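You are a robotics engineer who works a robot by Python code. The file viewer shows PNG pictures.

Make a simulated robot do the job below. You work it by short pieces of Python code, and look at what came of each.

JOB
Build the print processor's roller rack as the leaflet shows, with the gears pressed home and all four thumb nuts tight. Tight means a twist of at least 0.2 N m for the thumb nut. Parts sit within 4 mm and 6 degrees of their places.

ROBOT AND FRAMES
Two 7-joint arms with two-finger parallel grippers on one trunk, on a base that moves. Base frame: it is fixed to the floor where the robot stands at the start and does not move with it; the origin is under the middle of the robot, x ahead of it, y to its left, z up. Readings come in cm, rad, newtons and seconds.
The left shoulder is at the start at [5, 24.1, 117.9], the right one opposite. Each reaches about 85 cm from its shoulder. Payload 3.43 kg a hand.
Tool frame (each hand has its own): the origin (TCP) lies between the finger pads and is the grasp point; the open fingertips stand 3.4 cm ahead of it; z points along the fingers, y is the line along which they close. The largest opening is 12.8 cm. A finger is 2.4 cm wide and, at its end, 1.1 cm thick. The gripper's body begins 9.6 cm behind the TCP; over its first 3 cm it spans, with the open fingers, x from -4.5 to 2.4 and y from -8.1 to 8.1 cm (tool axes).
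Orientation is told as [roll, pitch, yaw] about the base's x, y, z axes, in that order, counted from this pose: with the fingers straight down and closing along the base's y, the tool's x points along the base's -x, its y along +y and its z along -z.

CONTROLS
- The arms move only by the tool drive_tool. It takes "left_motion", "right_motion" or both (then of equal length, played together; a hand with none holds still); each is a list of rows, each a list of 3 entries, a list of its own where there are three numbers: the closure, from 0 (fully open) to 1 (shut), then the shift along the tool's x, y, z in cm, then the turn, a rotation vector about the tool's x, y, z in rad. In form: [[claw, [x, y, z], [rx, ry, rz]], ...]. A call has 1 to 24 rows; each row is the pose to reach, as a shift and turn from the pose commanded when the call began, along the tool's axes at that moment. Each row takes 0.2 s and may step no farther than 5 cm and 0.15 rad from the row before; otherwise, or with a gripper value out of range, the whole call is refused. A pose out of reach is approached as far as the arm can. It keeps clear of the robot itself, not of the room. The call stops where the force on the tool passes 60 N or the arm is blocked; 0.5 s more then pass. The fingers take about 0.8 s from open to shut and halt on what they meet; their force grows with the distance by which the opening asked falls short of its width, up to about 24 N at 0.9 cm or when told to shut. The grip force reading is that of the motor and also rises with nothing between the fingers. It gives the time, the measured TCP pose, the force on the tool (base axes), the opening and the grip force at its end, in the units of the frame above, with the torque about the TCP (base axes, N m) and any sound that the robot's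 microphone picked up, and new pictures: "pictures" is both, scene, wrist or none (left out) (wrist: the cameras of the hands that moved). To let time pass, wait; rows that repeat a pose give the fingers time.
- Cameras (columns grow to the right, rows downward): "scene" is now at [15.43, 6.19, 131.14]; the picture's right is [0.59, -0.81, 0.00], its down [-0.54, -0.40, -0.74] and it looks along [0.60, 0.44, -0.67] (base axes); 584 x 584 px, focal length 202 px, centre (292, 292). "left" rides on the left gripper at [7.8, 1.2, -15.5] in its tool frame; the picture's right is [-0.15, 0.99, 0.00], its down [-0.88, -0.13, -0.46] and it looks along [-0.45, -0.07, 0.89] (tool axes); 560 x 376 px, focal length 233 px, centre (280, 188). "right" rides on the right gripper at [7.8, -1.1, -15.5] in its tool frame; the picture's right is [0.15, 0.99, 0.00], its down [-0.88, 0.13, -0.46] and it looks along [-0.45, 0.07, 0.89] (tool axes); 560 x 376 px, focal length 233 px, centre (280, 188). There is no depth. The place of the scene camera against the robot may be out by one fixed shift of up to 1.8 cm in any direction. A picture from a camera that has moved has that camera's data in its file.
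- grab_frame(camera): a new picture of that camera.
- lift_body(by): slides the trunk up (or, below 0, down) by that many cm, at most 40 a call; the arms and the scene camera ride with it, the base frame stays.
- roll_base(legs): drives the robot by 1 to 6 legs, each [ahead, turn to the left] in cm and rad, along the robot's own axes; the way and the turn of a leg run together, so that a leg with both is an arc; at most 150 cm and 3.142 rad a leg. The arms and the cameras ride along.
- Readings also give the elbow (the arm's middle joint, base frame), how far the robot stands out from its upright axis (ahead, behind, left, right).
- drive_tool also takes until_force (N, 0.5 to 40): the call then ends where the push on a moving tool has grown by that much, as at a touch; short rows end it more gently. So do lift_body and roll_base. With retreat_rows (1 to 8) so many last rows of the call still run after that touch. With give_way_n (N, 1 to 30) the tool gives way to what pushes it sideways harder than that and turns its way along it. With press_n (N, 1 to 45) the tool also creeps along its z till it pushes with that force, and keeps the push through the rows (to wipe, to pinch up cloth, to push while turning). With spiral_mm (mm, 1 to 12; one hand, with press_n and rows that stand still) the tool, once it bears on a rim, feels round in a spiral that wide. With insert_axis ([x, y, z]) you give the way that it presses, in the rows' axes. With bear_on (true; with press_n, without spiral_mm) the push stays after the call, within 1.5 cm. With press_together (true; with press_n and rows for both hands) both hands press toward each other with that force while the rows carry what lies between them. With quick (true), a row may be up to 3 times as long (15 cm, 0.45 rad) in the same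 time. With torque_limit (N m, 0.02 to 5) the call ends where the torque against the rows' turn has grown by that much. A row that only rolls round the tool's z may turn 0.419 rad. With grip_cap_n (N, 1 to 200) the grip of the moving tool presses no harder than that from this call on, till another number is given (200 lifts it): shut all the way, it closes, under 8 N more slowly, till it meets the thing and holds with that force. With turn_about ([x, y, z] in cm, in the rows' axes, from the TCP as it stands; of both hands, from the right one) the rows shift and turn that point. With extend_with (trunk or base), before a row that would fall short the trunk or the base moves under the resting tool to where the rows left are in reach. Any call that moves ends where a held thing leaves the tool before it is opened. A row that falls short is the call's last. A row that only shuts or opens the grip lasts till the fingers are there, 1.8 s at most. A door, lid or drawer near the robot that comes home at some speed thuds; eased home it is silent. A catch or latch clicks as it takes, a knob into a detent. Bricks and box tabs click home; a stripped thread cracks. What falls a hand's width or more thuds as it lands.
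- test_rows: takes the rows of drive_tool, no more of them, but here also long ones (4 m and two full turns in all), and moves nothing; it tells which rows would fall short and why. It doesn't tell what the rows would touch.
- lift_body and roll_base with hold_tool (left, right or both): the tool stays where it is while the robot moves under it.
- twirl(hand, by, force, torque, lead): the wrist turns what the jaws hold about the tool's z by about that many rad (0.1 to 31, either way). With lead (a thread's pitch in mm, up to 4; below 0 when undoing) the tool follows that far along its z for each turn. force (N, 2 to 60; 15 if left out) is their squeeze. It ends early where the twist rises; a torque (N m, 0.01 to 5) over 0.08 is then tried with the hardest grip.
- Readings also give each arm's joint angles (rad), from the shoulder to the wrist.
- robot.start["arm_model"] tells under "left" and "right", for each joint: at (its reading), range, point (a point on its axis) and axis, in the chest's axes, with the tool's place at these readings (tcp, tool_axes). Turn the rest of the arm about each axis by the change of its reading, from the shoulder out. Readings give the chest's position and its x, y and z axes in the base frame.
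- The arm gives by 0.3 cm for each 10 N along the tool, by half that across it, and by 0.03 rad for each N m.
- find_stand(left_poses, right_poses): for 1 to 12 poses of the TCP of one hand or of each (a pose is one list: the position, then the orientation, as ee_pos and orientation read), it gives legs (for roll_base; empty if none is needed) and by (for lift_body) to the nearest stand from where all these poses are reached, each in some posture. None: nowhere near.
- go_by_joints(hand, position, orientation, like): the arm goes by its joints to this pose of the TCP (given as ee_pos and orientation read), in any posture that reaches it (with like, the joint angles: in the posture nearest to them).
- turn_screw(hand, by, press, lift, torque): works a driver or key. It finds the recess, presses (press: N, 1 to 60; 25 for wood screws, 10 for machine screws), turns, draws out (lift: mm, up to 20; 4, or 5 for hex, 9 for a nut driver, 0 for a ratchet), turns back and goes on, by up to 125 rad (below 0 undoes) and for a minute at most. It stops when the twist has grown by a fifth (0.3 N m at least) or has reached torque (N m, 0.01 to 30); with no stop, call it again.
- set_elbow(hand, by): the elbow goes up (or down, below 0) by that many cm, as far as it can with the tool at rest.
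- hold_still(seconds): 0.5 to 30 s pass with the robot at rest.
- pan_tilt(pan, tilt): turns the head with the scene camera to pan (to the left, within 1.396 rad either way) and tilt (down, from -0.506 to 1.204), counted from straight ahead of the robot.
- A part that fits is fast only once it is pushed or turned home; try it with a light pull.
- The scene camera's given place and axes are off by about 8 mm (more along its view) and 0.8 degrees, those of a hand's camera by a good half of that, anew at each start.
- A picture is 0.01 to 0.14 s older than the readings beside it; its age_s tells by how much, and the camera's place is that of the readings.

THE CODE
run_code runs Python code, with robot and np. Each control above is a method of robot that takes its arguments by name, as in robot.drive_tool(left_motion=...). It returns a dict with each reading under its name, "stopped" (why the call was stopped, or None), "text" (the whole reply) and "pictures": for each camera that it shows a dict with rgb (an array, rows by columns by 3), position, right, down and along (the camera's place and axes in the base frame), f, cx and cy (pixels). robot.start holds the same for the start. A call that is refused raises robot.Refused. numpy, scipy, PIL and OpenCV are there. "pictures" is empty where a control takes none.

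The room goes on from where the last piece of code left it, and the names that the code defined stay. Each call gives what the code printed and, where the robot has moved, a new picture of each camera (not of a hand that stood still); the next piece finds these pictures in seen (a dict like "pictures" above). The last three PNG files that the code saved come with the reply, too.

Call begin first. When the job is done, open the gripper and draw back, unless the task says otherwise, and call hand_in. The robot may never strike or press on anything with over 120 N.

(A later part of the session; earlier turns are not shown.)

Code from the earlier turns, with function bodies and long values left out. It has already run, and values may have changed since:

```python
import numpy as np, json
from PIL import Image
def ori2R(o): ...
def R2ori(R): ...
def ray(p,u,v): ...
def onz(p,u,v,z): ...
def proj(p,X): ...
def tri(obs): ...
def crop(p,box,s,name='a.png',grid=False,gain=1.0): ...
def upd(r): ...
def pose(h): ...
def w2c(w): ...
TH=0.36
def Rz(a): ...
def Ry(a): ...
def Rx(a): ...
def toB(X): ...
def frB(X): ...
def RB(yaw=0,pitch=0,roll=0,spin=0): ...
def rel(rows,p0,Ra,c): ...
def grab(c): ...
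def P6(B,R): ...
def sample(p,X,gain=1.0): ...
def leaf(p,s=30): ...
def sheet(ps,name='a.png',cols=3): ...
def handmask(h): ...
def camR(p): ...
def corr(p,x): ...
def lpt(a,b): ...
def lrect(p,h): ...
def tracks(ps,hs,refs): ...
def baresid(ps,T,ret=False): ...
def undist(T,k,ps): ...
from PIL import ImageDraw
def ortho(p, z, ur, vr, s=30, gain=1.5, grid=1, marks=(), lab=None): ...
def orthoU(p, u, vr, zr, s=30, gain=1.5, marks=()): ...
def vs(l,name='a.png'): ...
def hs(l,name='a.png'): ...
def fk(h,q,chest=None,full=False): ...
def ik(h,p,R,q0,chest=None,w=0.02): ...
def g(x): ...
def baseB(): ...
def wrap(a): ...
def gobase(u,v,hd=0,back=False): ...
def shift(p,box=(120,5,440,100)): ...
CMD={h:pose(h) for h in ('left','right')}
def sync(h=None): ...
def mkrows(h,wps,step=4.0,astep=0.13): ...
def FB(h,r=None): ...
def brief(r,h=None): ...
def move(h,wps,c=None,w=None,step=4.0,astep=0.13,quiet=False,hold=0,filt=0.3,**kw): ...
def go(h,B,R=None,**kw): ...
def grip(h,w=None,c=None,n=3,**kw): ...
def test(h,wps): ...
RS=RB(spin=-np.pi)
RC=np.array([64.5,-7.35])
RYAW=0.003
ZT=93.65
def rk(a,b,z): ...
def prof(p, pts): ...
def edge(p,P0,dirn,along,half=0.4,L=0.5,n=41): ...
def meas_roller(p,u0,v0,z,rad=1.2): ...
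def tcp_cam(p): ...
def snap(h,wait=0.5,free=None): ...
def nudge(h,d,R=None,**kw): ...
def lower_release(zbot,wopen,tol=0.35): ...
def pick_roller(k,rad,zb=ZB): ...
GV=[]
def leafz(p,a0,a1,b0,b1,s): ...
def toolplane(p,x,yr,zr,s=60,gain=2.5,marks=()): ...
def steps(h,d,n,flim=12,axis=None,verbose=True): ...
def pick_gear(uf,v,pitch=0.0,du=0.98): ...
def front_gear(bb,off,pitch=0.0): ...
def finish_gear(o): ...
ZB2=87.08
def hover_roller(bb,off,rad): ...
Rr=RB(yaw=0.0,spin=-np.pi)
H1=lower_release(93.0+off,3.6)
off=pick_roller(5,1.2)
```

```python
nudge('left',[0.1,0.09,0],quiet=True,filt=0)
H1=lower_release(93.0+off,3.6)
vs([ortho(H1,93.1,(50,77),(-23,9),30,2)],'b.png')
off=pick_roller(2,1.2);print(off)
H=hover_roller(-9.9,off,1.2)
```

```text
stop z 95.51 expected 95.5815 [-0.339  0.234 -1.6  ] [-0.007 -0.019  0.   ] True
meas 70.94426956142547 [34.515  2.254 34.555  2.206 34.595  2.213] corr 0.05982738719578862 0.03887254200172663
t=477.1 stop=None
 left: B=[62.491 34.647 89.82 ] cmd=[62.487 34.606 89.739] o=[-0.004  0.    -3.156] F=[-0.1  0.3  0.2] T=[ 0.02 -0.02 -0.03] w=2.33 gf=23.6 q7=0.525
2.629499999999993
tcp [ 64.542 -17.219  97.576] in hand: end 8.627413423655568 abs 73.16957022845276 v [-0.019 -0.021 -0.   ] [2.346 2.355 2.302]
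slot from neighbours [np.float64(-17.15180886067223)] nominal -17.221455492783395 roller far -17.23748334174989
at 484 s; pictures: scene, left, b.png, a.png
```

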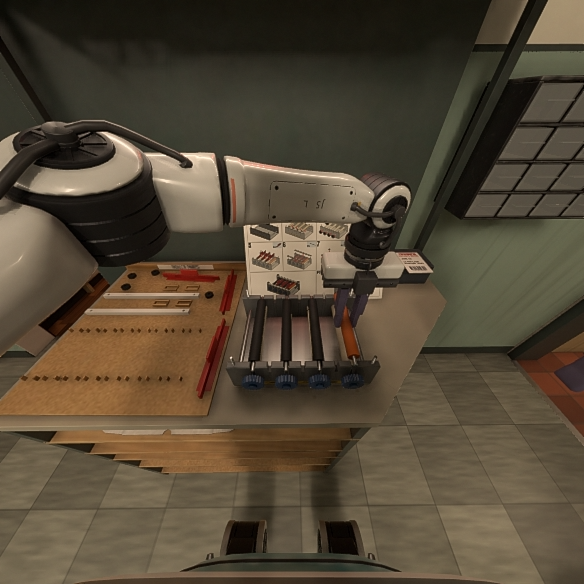

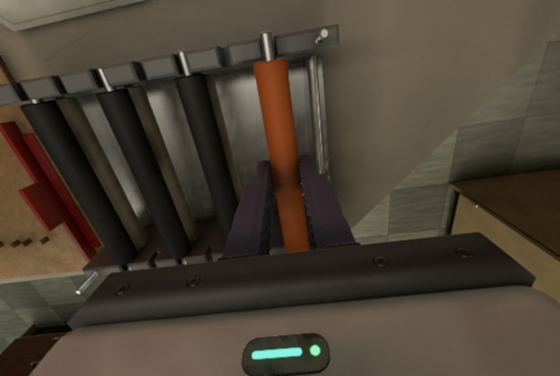

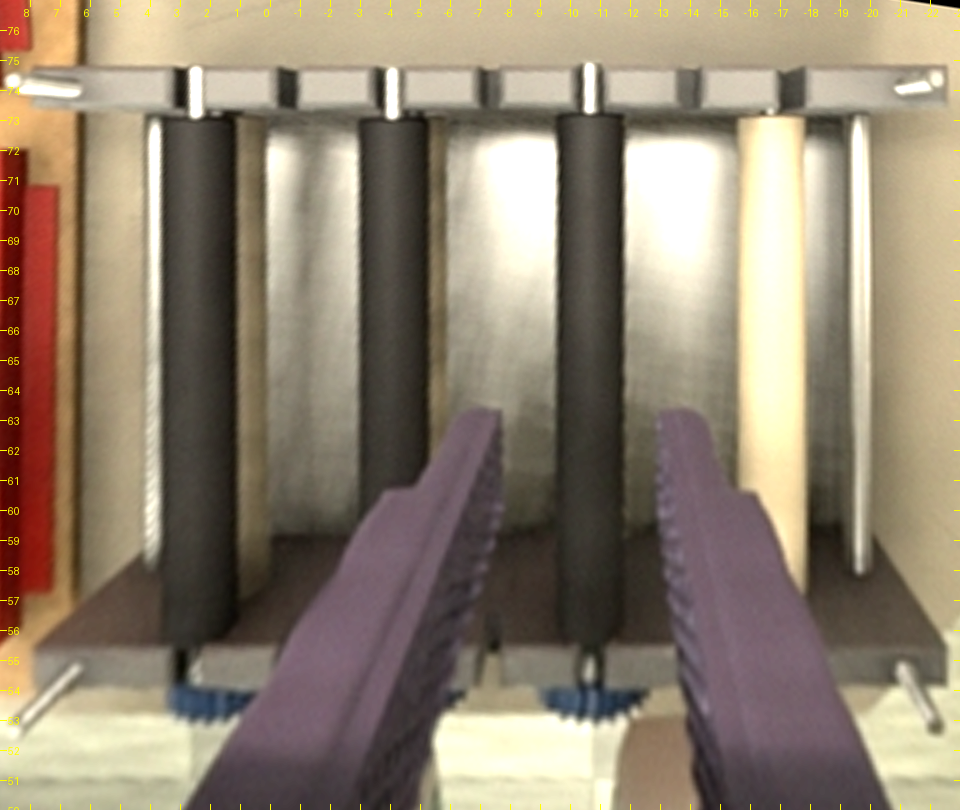

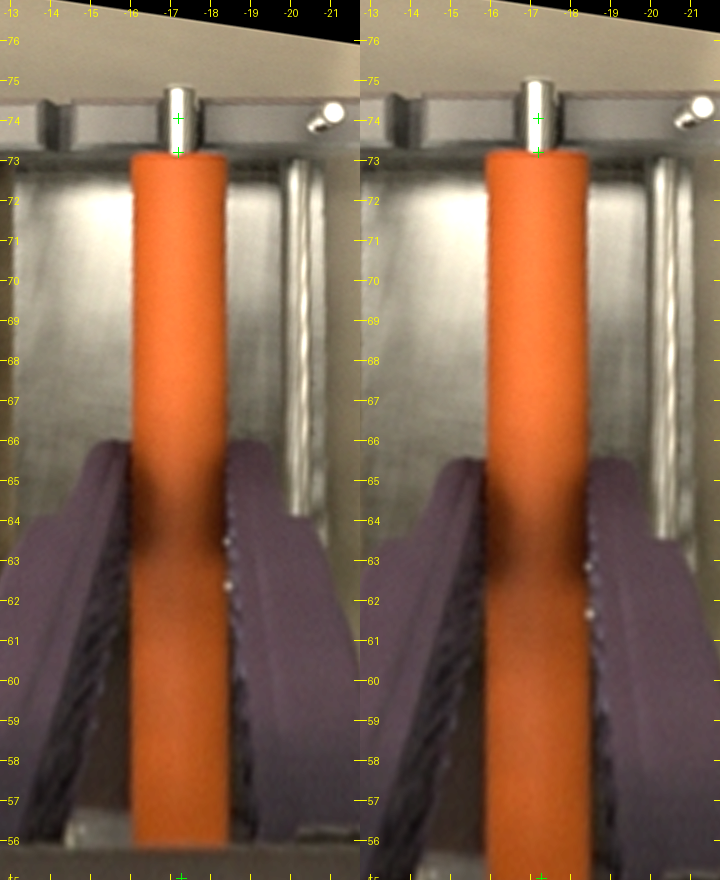

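```python
nudge('left',[-0.05,0.0,0],quiet=True,filt=0)
H1=lower_release(93.0+off,3.6)
vs([ortho(H1,93.1,(50,77),(-23,9),30,2)],'b.png')
QV=[]
for B in ([62,4,103],[62,14.3,100],[62,24,99],[66,34,97]):
    go('left',B,Rr,w=4,quiet=True);QV.append(snap('left'))
def orthoV(p,v,ur,zr,s=30,gain=1.5,slope=0):
    uu,zz=np.meshgrid(ur[0]+(np.arange(int((ur[1]-ur[0])*s))+.5)/s,zr[1]-(np.arange(int((zr[1]-zr[0])*s))+.5)/s)
    im=Image.fromarray(sample(p,frB(np.stack([uu,v+slope*(uu-np.mean(ur)),zz],-1)),gain));d=ImageDraw.Draw(im)
    for u in np.arange(np.ceil(ur[0]),ur[1],1):
        x=(u-ur[0])*s;d.line([(x,0),(x,6)],fill=(255,255,0));d.text((x-6,7),f'{u:g}',fill=(255,255,0))
    for z in np.arange(np.ceil(zr[0]),zr[1],1):
        y=(zr[1]-z)*s;d.line([(0,y),(6,y)],fill=(255,255,0));d.text((8,y-5),f'{z:g}',fill=(255,255,0))
    return np.array(im)
hs([ortho(p,86.1,(50,74),(10,19),35,1.8) for p in QV])
```

```text
stop z 95.57 expected 95.6295 [-0.879 -0.631  1.1  ] [ 0.002  0.063 -0.04 ] True
at 496 s; pictures: scene, left, b.png, a.png
```

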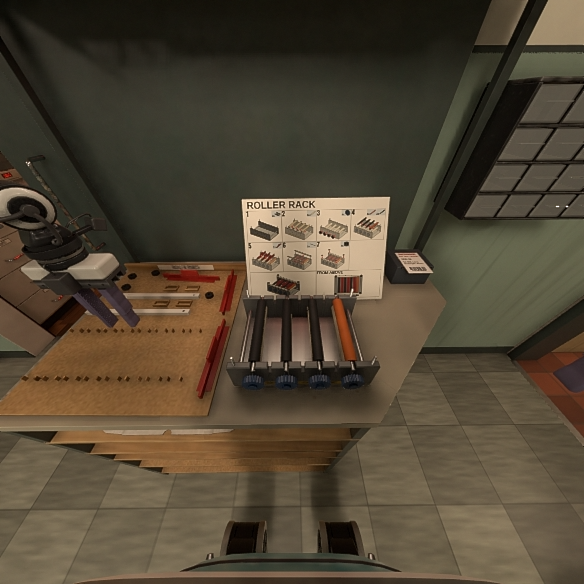

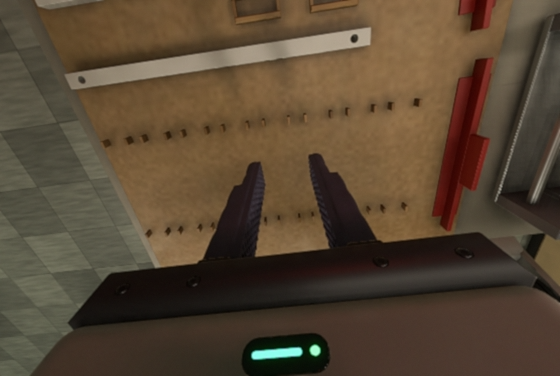

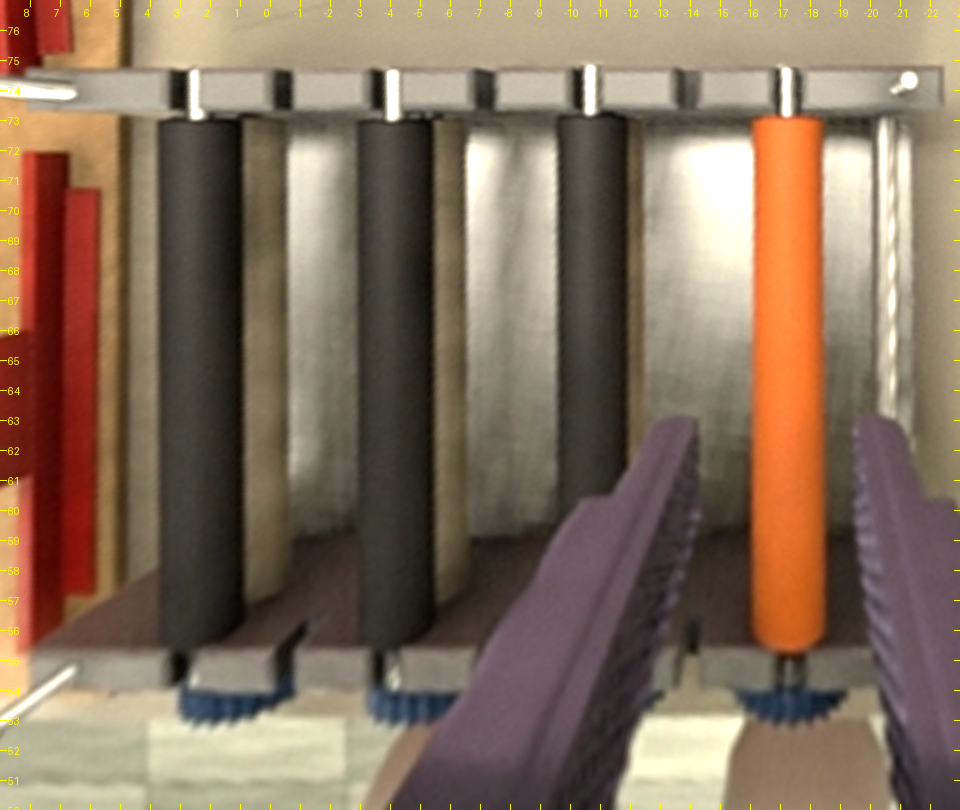

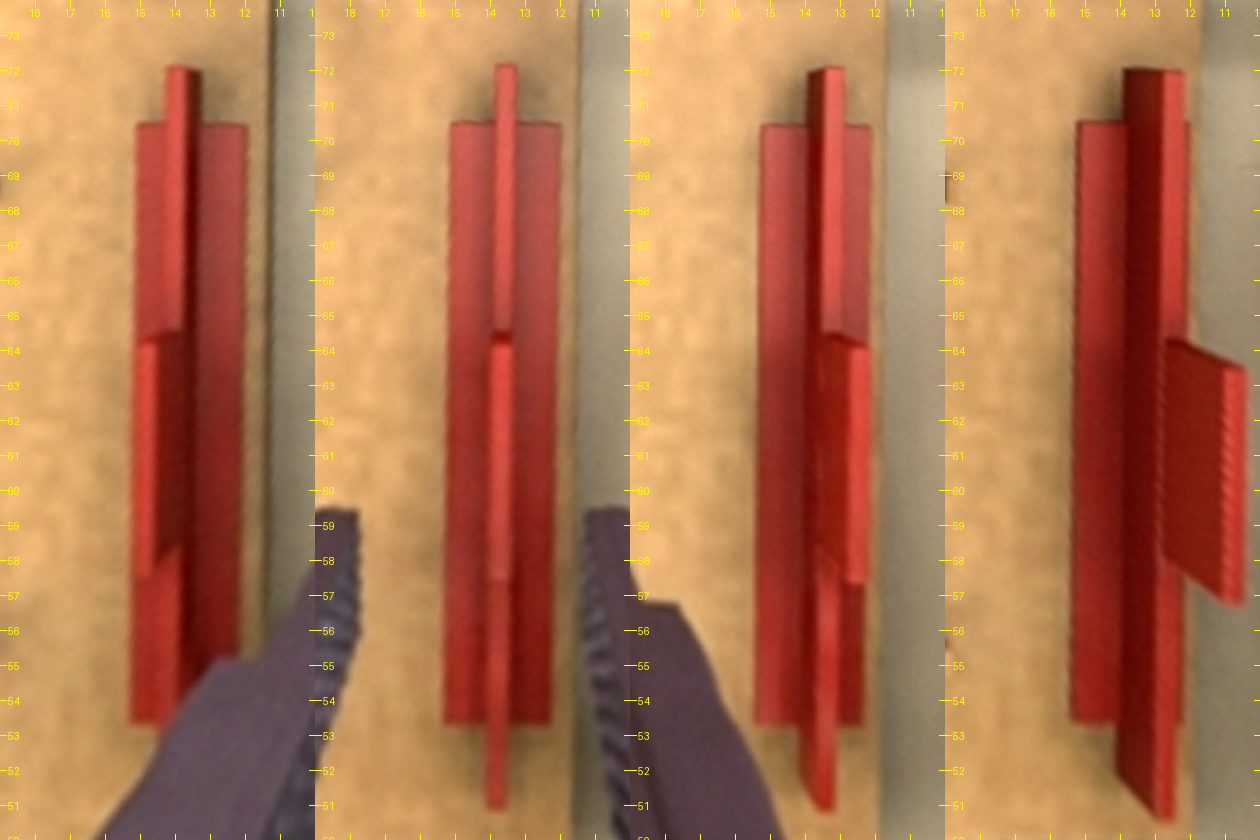

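```python
vs([orthoV(QV[3],14.02,(50,74),(84.5,92),50,2.2,slope=-0.012),orthoV(QV[2],14.02,(50,74),(84.5,92),50,2.2,slope=-0.012)])
hs([ortho(QV[1],z,(50,74),(11,17),45,1.8) for z in (86.1,87.7,89.9)],'b.png')
```

```text
at 496 s; pictures: a.png, b.png
```

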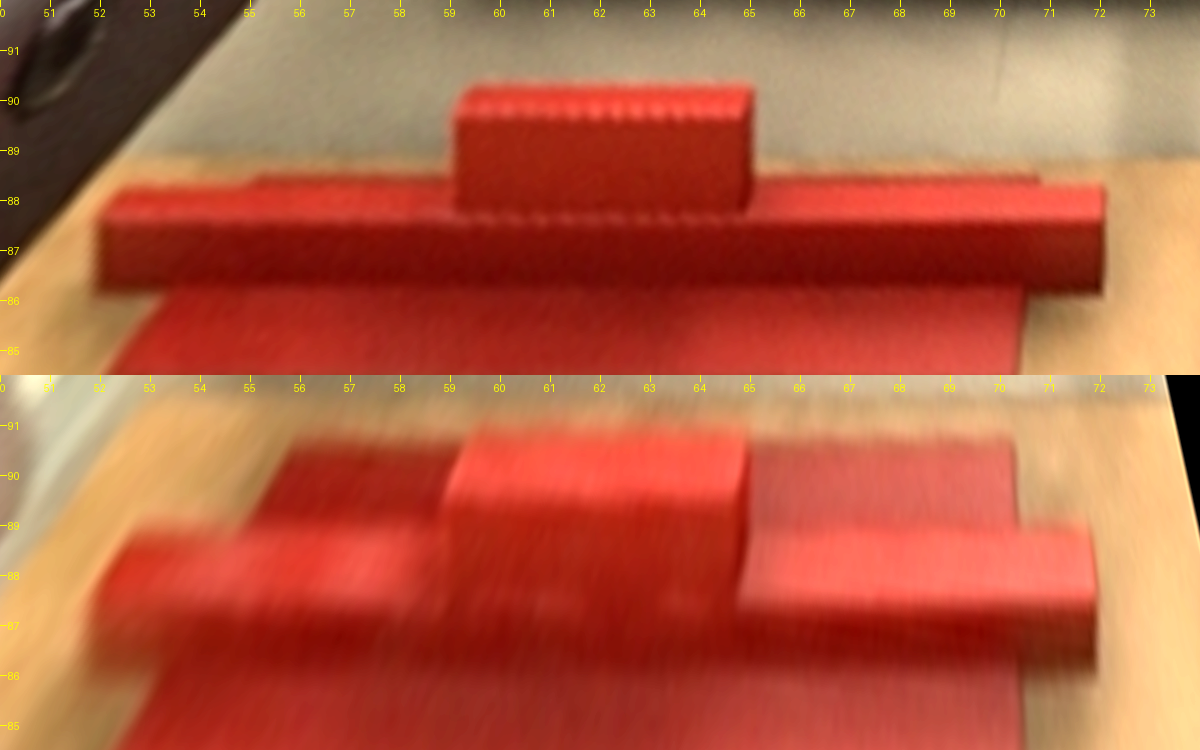

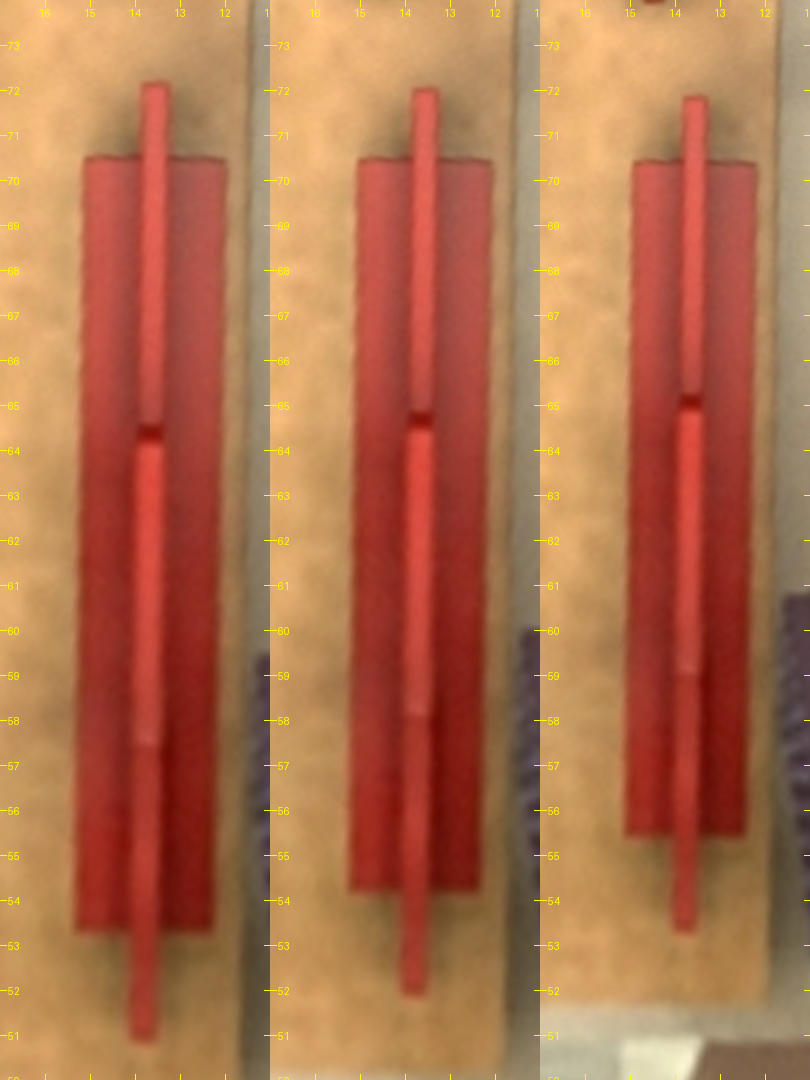

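```python
def meas_guide(p,c,yaw,zb):
    # c: centre (u,v); zb: height of the spine's bottom. uses the base plate's edges
    e=np.array([np.cos(yaw),np.sin(yaw),0]);n=np.array([-e[1],e[0],0]);C=np.array([c[0],c[1],zb])
    pts=[]
    for a in (7.5,5.5,3.5):
        l=edge(p,C+a*e+1.56*n,n,e);r_=edge(p,C+a*e-1.56*n,n,e);pts.append((a,(l+r_)/2,3.12+l-r_))
    pts=np.array(pts)
    de=np.mean([edge(p,C+8.55*e+(sg*1.0+pts[0,1])*n,e,n,half=0.5,L=0.25) for sg in (-1,1)])
    return de,pts
def pick_guide(c,yaw,pitch=0,spin=-np.pi,via=None):
    R=RB(yaw=yaw,pitch=pitch,spin=spin);zt=R[:,2];ztB=toB(zt)
    tip=np.array([c[0],c[1],87.75+1.2*abs(np.sin(pitch))]);T=tip-3.4*ztB
    go('left',T+[0,0,9],R,w=2.4,quiet=True);go('left',T+[0,0,3.2],R,quiet=True,step=3)
    p=snap('left');t=toB(p['tcp']);cc=toB(CMD['left'][0])
    de,pts=meas_guide(p,c,yaw,86.15);print('guide',de,pts.ravel(),'tcp-cmd',t-cc)
    e=np.array([np.cos(yaw),np.sin(yaw),0]);n=np.array([-e[1],e[0],0])
    d=de*e+pts[:,1].mean()*n;assert np.linalg.norm(d)<0.7
    T2=T+d+(cc-t)*[1,1,0]
    r=go('left',T2,R,until_force=5,step=1,quiet=True);assert not r['stopped']
    r=grip('left',c=1.0,n=2);assert 0.2<r['left_gripper_width']<0.8
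    g=snap('left');t=toB(g['tcp']);de,pts=meas_guide(g,c,yaw,86.15);print('gripped',de,pts.ravel(),t)
    Cg=np.array([c[0],c[1],86.15])+de*e+np.polyval([0,pts[:,1].mean()],0)*n
    loc=g['Rt'].T@(frB(Cg)-g['tcp']);print('guide centre in tool',loc)
    nudge('left',[0,0,3],step=1,quiet=True)
    return loc
def hover_guide(bb,loc,pitch=0):
    R=RB(yaw=RYAW*0.5,pitch=pitch,spin=-np.pi);o=toB(R@loc)
    go('left',rk(0,bb,100.5)-o,R,quiet=True)
    go('left',rk(0,bb,ZT+0.9)-o,R,step=2.5,quiet=True)
    return look_guide(bb,loc)
def look_guide(bb,loc):
    p=snap('left');C=toB(p['tcp']+p['Rt']@loc)
    de,pts=meas_guide(p,C[:2],0,C[2]);print('centre',C,'meas du',de,'dv',pts.ravel())
    sl=[rk(9.5,bb+d,0)[1]+(edge(p,rk(9.5,bb+d+w,ZT-0.1),[0,1,0],[1,0,0],half=0.3,L=0.3)+edge(p,rk(9.5,bb+d-w,ZT-0.1),[0,1,0],[1,0,0],half=0.3,L=0.3))/2-d for d,w in ((6.6,0.37),(-6.6,0.37)) if abs(bb+d)<7]
    print('slot from neighbours',sl,'nominal',rk(9.5,bb,0)[1])
    hs([ortho(p,z,(55,77),(RC[1]+bb-5,RC[1]+bb+5),40,1.8,marks=[rk(9.5,bb,0)[:2],rk(-9.5,bb,0)[:2],rk(8.55,bb+1.56,0)[:2],rk(8.55,bb-1.56,0)[:2]]) for z in (C[2],ZT)])
    return p
loc=pick_guide((61.97,13.68),-0.0135)
nudge('left',[0,0,11.5],quiet=True)
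H=hover_guide(6.6,loc)
```

```text
guide -0.1471770438778771 [7.5   0.054 3.221 5.5   0.059 3.205 3.5   0.059 3.193] tcp-cmd [-0.059  0.047 -0.065]
t=501.8 stop=None
 left: B=[61.942 13.687 91.26 ] cmd=[61.904 13.699 91.18 ] o=[-0.008  0.    -3.153] F=[-0.2  0.1 -0. ] T=[ 0.02  0.   -0.01] w=0.51 gf=23.7 q7=1.126
gripped -0.051381410258214494 [7.5   0.066 3.224 5.5   0.055 3.208 3.5   0.041 3.189] [61.922 13.703 91.242]
guide centre in tool [-0.009 -0.003  5.093]
centre [64.466 -0.787 94.53 ] meas du 0.4627497293442033 dv [ 7.5   -0.158  3.641  5.5   -0.157  3.662  3.5   -0.11   3.76 ]
slot from neighbours [np.float64(-0.8263382034493088)] nominal -0.7215297427277063
at 507 s; pictures: scene, left, a.png
```

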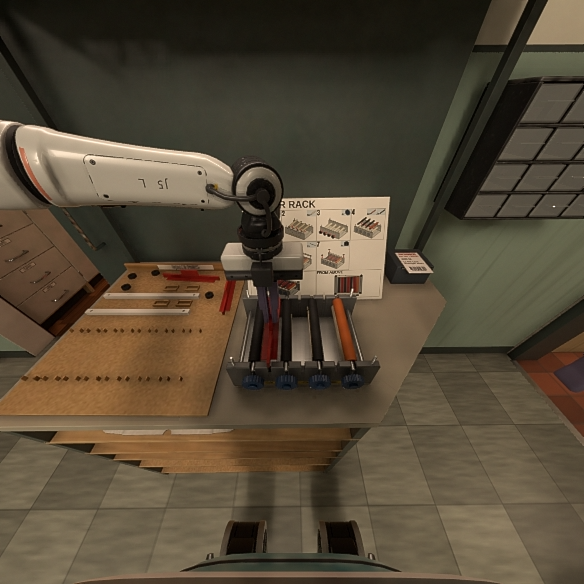

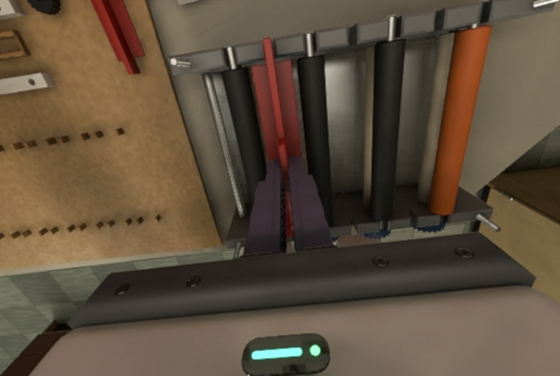

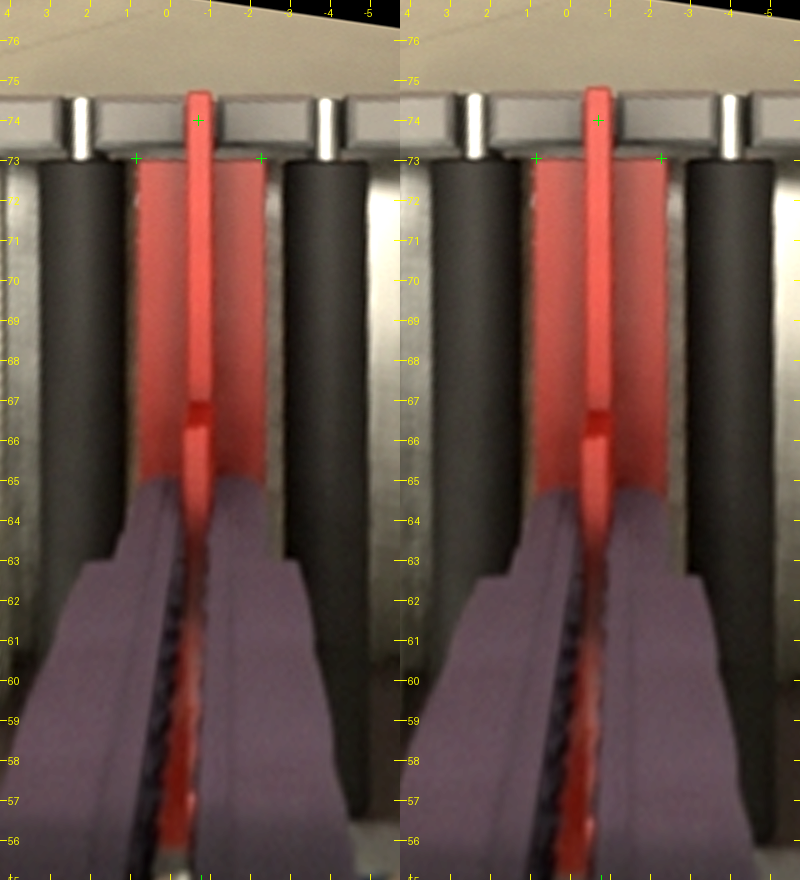

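```python
def lower_guide(loc,zb=92.2):
    R=CMD['left'][1];o=toB(R@loc);b=toB(CMD['left'][0])
    for i in range(3):
        r=go('left',[b[0],b[1],zb-o[2]-0.6],R,step=0.4,until_force=4,quiet=True)
        z=toB(pose('left')[0])[2]+o[2];print('spine bottom z',z,FB('left'),toB(r['left_torque']),bool(r['stopped']))
        if z<zb+0.35: return True
    return False
ok=lower_guide(loc);print(ok)
H=look_guide(6.6,loc)
Sn=snap('scene',0);crop(Sn,(210,280,390,400),6,'b.png',gain=1.5)
```

```text
spine bottom z 92.15741237033515 [0.305 0.526 0.7  ] [0.027 0.043 0.06 ] True
True
centre [64.458 -0.77  92.215] meas du 0.19011867386386488 dv [7.5   0.17  3.507 5.5   0.156 3.522 3.5   0.154 3.524]
slot from neighbours [np.float64(-0.7729480358955394)] nominal -0.7215297427277063
at 510 s; pictures: scene, left, a.png, b.png
```

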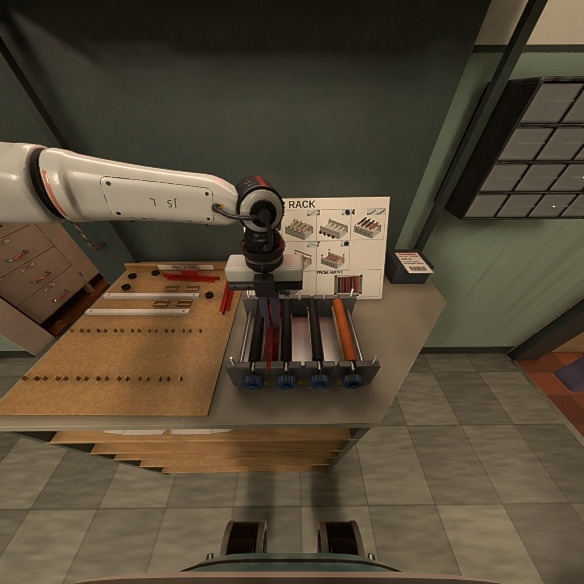

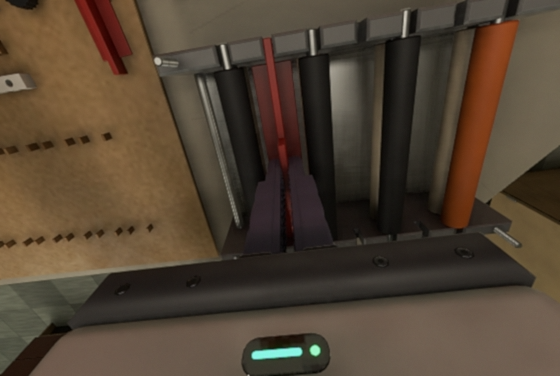

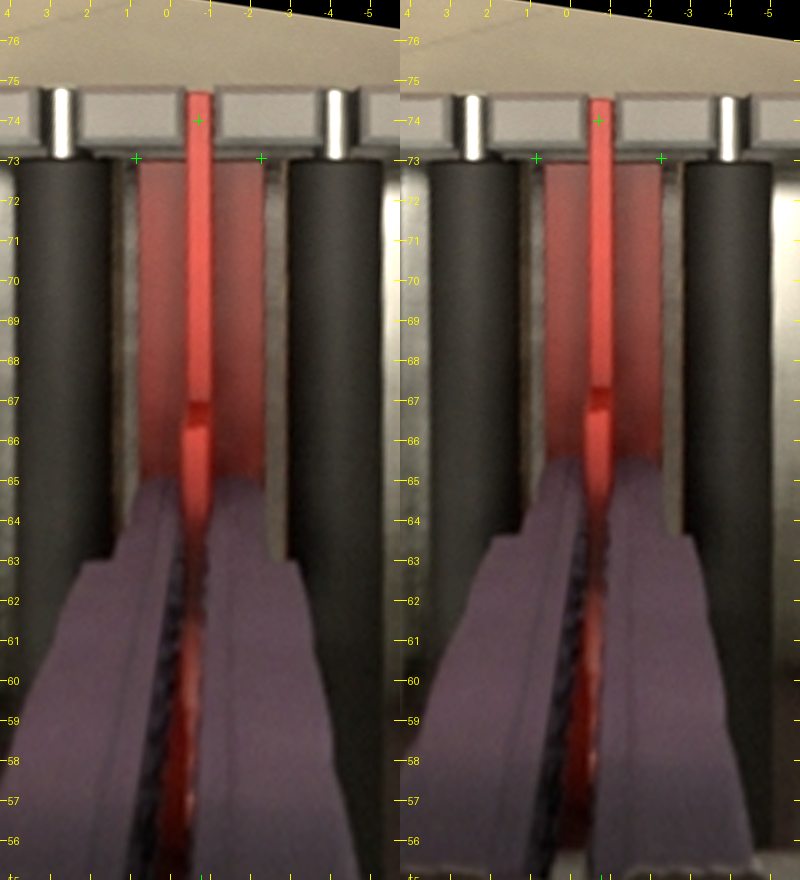

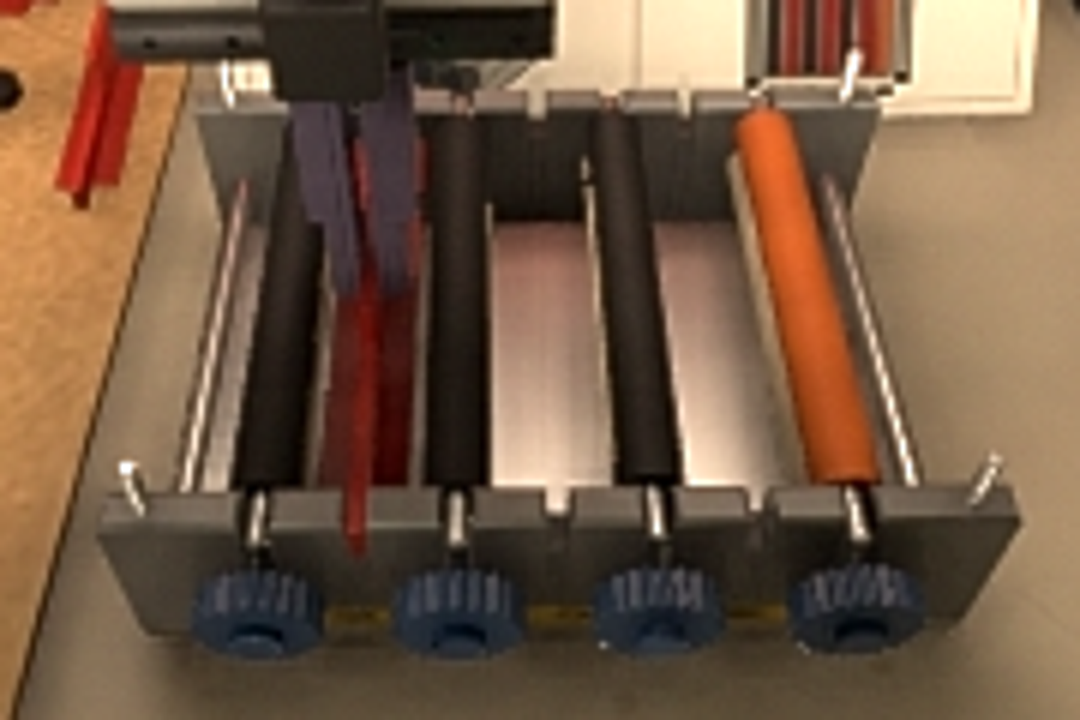

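```python
grip('left',w=1.5,quiet=True)
nudge('left',[0,0,3],step=1,quiet=True);nudge('left',[0,0,4],quiet=True)
H1=snap('left')
Rp=RB(yaw=0.0,pitch=-0.2,spin=-np.pi)
go('left',[70,17,104],Rp,w=2.4,quiet=True)
go('left',[83,17,101],Rp,quiet=True)
Q2=snap('left')
go('left',[84,30,100],RB(pitch=-0.2,spin=-np.pi),quiet=True);Q3=snap('left')
hs([ortho(H1,93.6,(52,77),(-5,4),35,1.8),ortho(Q2,86.15,(72,97),(10,20),35,2.2),ortho(Q3,86.15,(72,97),(10,20),35,2.2)])
vs([ortho(Q3,86.15,(86,97),(17,42),45,2.2),ortho(GV[4],86.15,(86,97),(17,42),45,2.2)],'b.png')
```

```text
at 518 s; pictures: scene, left, a.png, b.png
```

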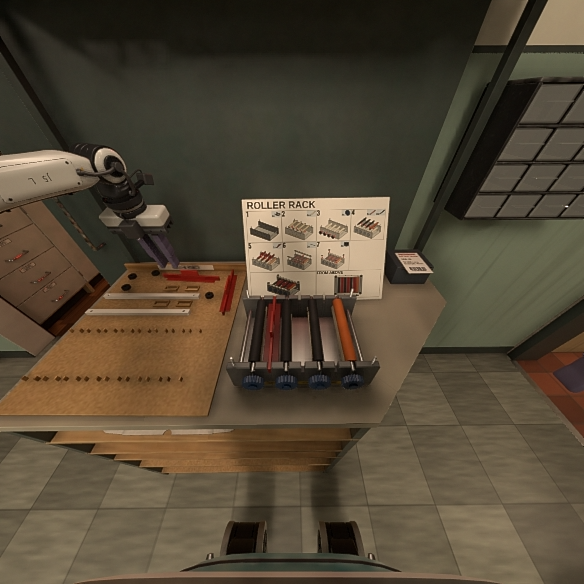

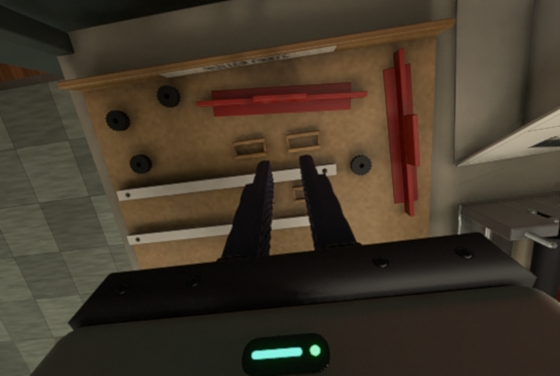

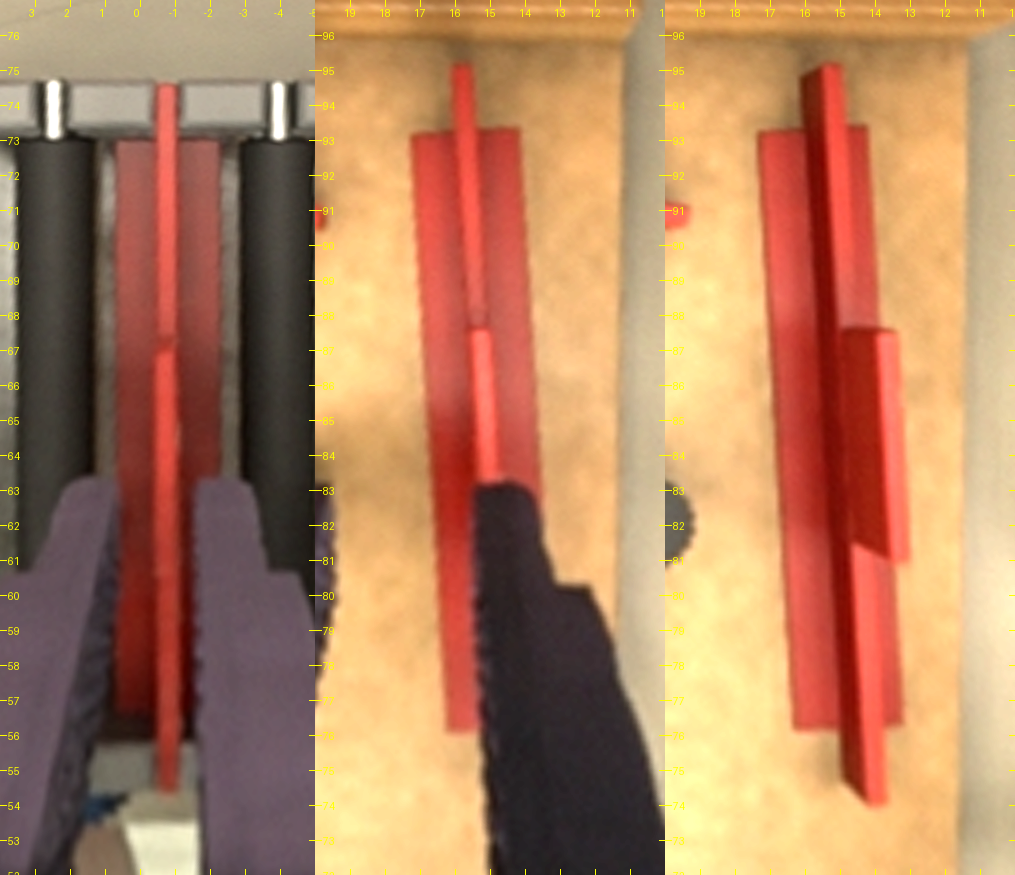

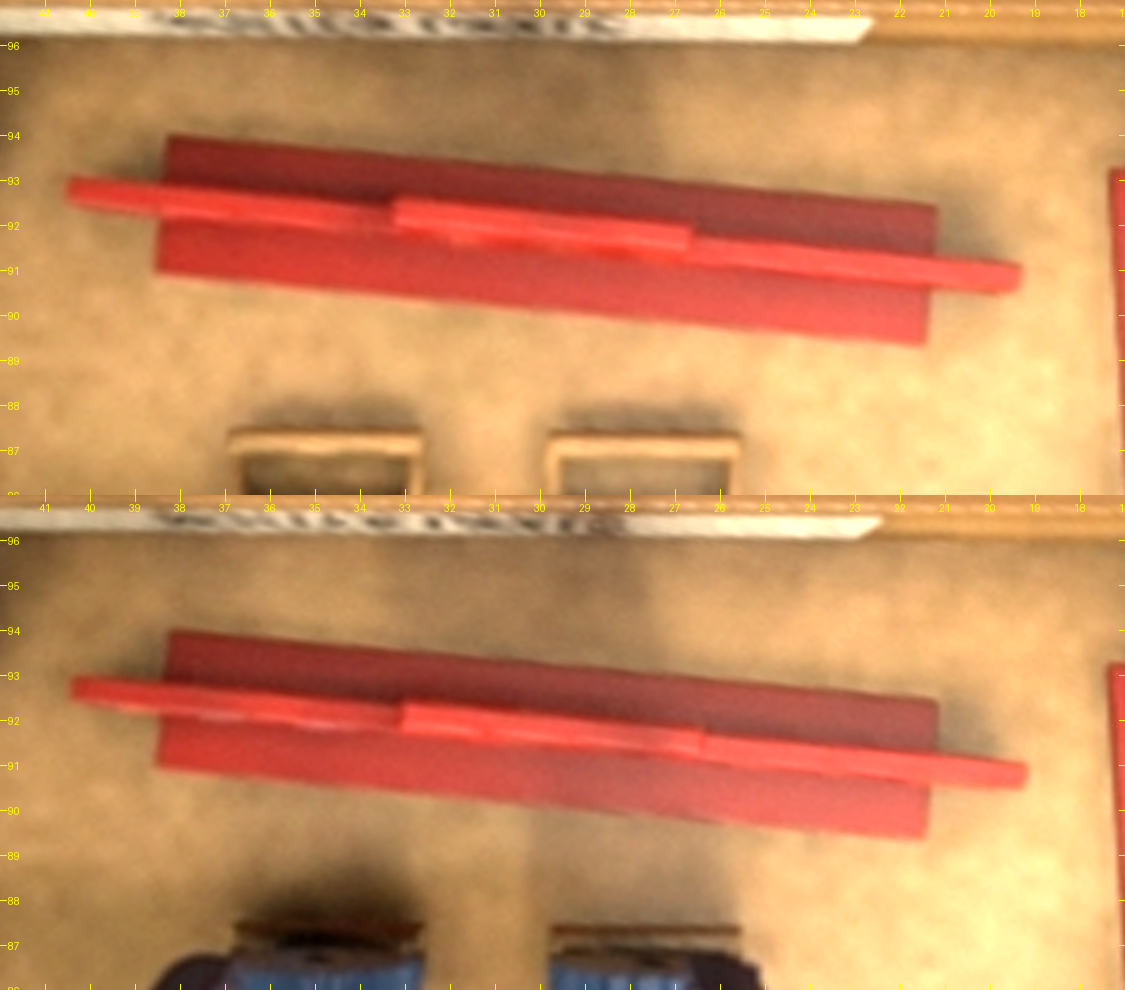

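```python
go('left',[82,18,101],Rp,quiet=True)
loc=pick_guide((84.75,15.27),0.061,pitch=-0.2)
nudge('left',[0,1,7],quiet=True)
go('left',[64,17,105.5],Rp,quiet=True)
H=hover_guide(0,loc,pitch=-0.2)
```

```text
guide 0.005086535925940269 [ 7.5   -0.109  3.198  5.5   -0.117  3.216  3.5   -0.112  3.201] tcp-cmd [ 0.005 -0.044  0.009]
t=524.0 stop=None
 left: B=[84.141 15.151 91.36 ] cmd=[84.098 15.177 91.347] o=[ 0.001  0.206 -3.077] F=[0.1 0.1 0.1] T=[ 0.02 -0.02  0.02] w=0.52 gf=24.5 q7=0.675
gripped 0.0024040411893149227 [ 7.5   -0.038  3.18   5.5   -0.048  3.189  3.5   -0.055  3.201] [84.057 15.191 91.358]
guide centre in tool [-0.374  0.011  5.241]
centre [64.435 -7.388 94.595] meas du -0.050953706356389905 dv [ 7.5    0.043  3.129  5.5   -0.179  3.595  3.5   -0.184  3.607]
slot from neighbours [np.float64(-7.446136901520829), np.float64(-7.370791946314858)] nominal -7.321500042749981
at 531 s; pictures: scene, left, a.png
```

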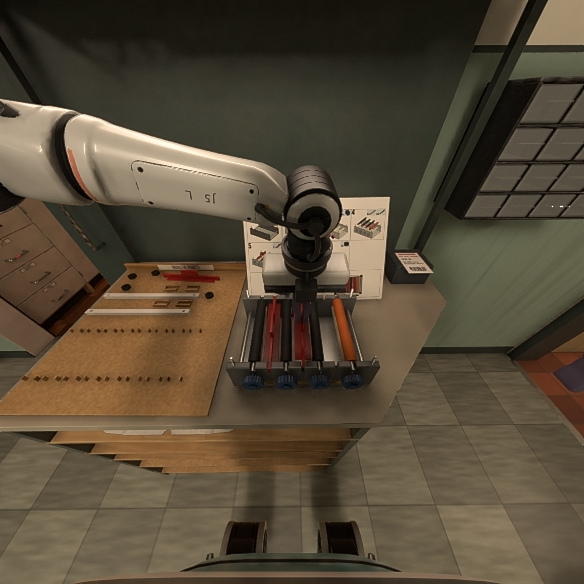

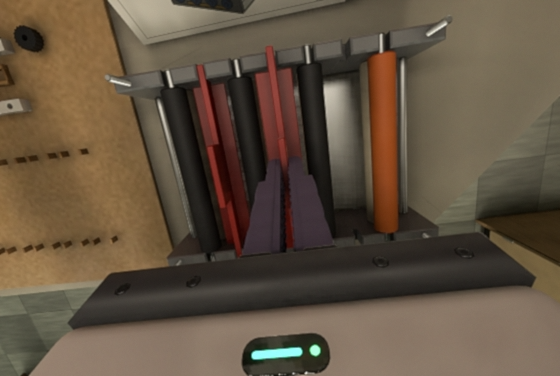

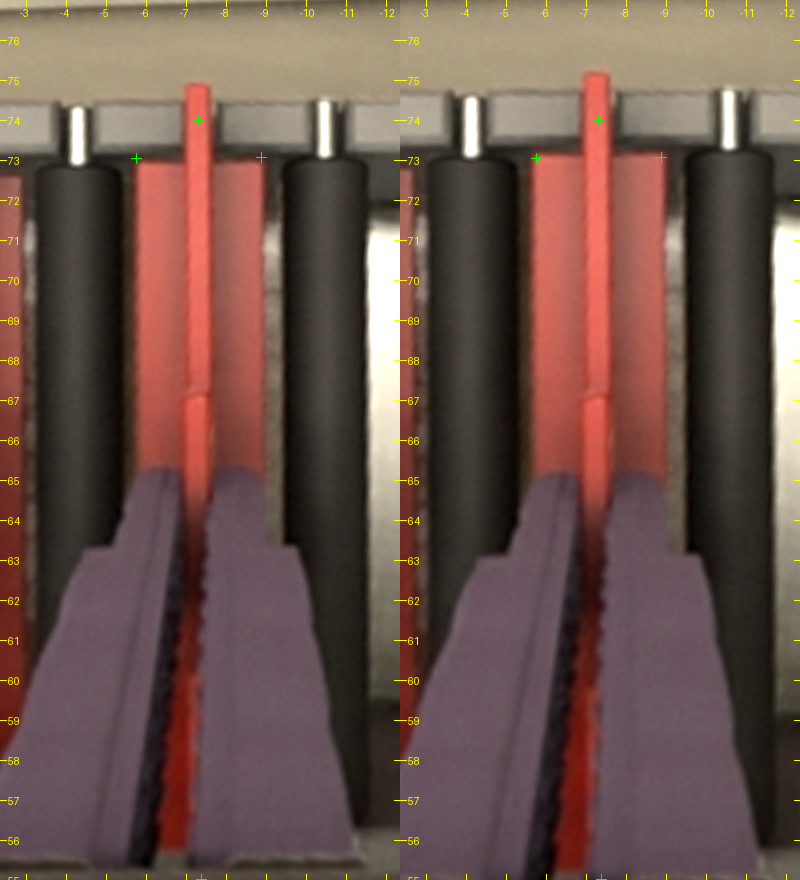

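```python
nudge('left',[0.05,-0.04,0],quiet=True,filt=0)
ok=lower_guide(loc);print(ok)
H=look_guide(0,loc)
if ok:
    grip('left',w=1.5,quiet=True)
    nudge('left',[0,0,3],step=1,quiet=True);nudge('left',[0,0,5],quiet=True)
    H1=snap('left');vs([ortho(H1,93.6,(50,77),(-23,9),30,2)],'b.png')
def chest_at(u,v,hd,z=119.5): return (frB([u,v,z]),Rz(TH+hd))
def reach(st,h,B,R,q0=None):
    q0=np.array([1.8,0.7,-1.5,1.5,-1.4,1.6,0.5]) if q0 is None else q0
    q,e=ik(h,frB(B),R,q0,chest_at(*st));return q.round(2),round(e,2)
for st in [(18,8,-0.6),(18,8,-0.8),(18,12,-0.9),(18,12,-1.1)]:
    print(st)
    for n,B,R in [('guide3',[91.7,29.9,91.2],RB(yaw=1.476)),('guide3b',[91.7,29.9,91.2],RB(yaw=1.476-np.pi)),('slot',[64.5,-14,97.3],RS),('bar2',[82.5,39,89.6],RB(yaw=-1.57)),('barB',[74,-7.3,98],RB(yaw=-1.57)),('barF',[55,-7.3,98],RB(yaw=-1.57)),('nut',[94,43.3,90],RS),('nut',[92.2,50.6,90],RS),('stud',[74,-20.9,99],RS),('stud',[55,-20.9,99],RS)]:
        print('  ',n,*reach(st,'left',B,R))
```

```text
spine bottom z 92.33897935451813 [-0.573  0.75   0.8  ] [-0.024  0.105  0.01 ] True
True
centre [64.508 -7.441 92.293] meas du -0.07309792910737059 dv [7.5   0.034 3.081 5.5   0.14  3.483 3.5   0.124 3.507]
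slot from neighbours [np.float64(-7.3825724206600185), np.float64(-7.395237856998227)] nominal -7.321500042749981
(18, 8, -0.6)
   guide3 [ 1.51  1.14 -1.66  0.93 -1.51  1.44 -1.28] 0.0
   guide3b [ 1.53  1.14 -1.69  0.93 -1.49  1.44  1.86] 0.0
   slot [ 1.66  0.37 -1.66  1.44 -1.48  1.53  1.67] 0.0
   bar2 [ 1.55  1.57 -1.75  1.4  -1.54  1.37  2.  ] 0.0
   barB [ 1.7   0.55 -1.71  1.35 -1.45  1.53  2.96] 0.0
   barF [ 2.46  0.06 -2.56  1.9  -0.54  0.78  2.99] 1.27
   nut [ 1.42  0.96 -1.64  0.13 -1.39  1.46 -0.24] 0.13
   nut [ 1.43  1.08 -1.92  0.13 -1.11  1.42 -0.36] 0.73
   stud [ 1.64 -0.01 -1.63  0.53 -1.48  1.6   1.15] 0.0
   stud [ 1.71  0.09 -1.65  1.36 -1.42  1.53  1.86] 0.0
(18, 8, -0.8)
   guide3 [ 1.55  1.51 -1.72  1.12 -1.5   1.42 -1.26] 0.0
   guide3b [ 1.56  1.51 -1.73  1.12 -1.5   1.42  1.88] 0.0
   slot [ 1.67  0.68 -1.66  1.68 -1.5   1.53  1.8 ] 0.0
   bar2 [ 1.58  1.91 -1.77  1.49 -1.56  1.37  1.95] 0.0
   barB [ 2.12  0.77 -2.31  1.6  -1.18  1.25  2.99] 0.0
   barF [ 2.4   0.43 -2.56  1.95 -0.71  0.95  2.99] 5.03
   nut [ 1.42  1.44 -1.72  0.55 -1.32  1.4  -0.11] 0.0
   nut [ 1.22  1.35 -1.56  0.13 -1.25  1.45 -0.44] 0.09
   stud [ 1.67  0.43 -1.65  1.04 -1.48  1.58  1.4 ] 0.0
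   stud [ 1.72  0.38 -1.66  1.61 -1.44  1.53  2.02] 0.0
(18, 12, -0.9)
   guide3 [ 1.58  1.62 -1.74  1.22 -1.52  1.42 -1.18] 0.0
   guide3b [ 1.57  1.62 -1.73  1.22 -1.51  1.42  1.96] 0.0
   slot [ 1.67  0.72 -1.66  1.64 -1.5   1.54  1.82] 0.0
   bar2 [ 1.59  2.02 -1.78  1.58 -1.58  1.38  2.03] 0.0
   barB [ 2.22  0.75 -2.49  1.59 -1.08  1.17  2.99] 0.0
   barF [ 2.36  0.49 -2.56  1.88 -0.71  1.    2.99] 5.83
   nut [ 1.54  1.63 -1.82  0.78 -1.37  1.38  0.03] 0.0
   nut [ 1.58  1.67 -1.91  0.62 -1.29  1.38 -0.18] 0.0
   stud [ 1.66  0.47 -1.65  0.98 -1.48  1.59  1.41] 0.0
   stud [ 1.71  0.41 -1.67  1.54 -1.44  1.54  2.02] 0.0
(18, 12, -1.1)
   guide3 [ 1.62  1.95 -1.75  1.27 -1.55  1.44 -1.24] 0.0
   guide3b [ 1.6   1.95 -1.74  1.27 -1.54  1.43  1.9 ] 0.0
   slot [ 1.68  1.05 -1.66  1.86 -1.52  1.56  1.91] 0.0
   bar2 [ 1.61  2.33 -1.77  1.57 -1.6   1.4   1.91] 0.0
   barB [ 2.39  1.14 -2.56  1.72 -1.24  1.33  2.99] 1.56
   barF [ 2.37  0.92 -2.56  1.96 -0.91  1.17  2.99] 8.9
   nut [ 1.69  1.91 -1.86  0.76 -1.47  1.42 -0.06] 0.0
   nut [ 1.78  1.92 -1.89  0.5  -1.5   1.45 -0.31] 0.0
   stud [ 1.68  0.85 -1.66  1.3  -1.5   1.59  1.55] 0.0
   stud [ 1.72  0.72 -1.67  1.77 -1.46  1.55  2.15] 0.0
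at 538 s; pictures: scene, left, a.png, b.png
```

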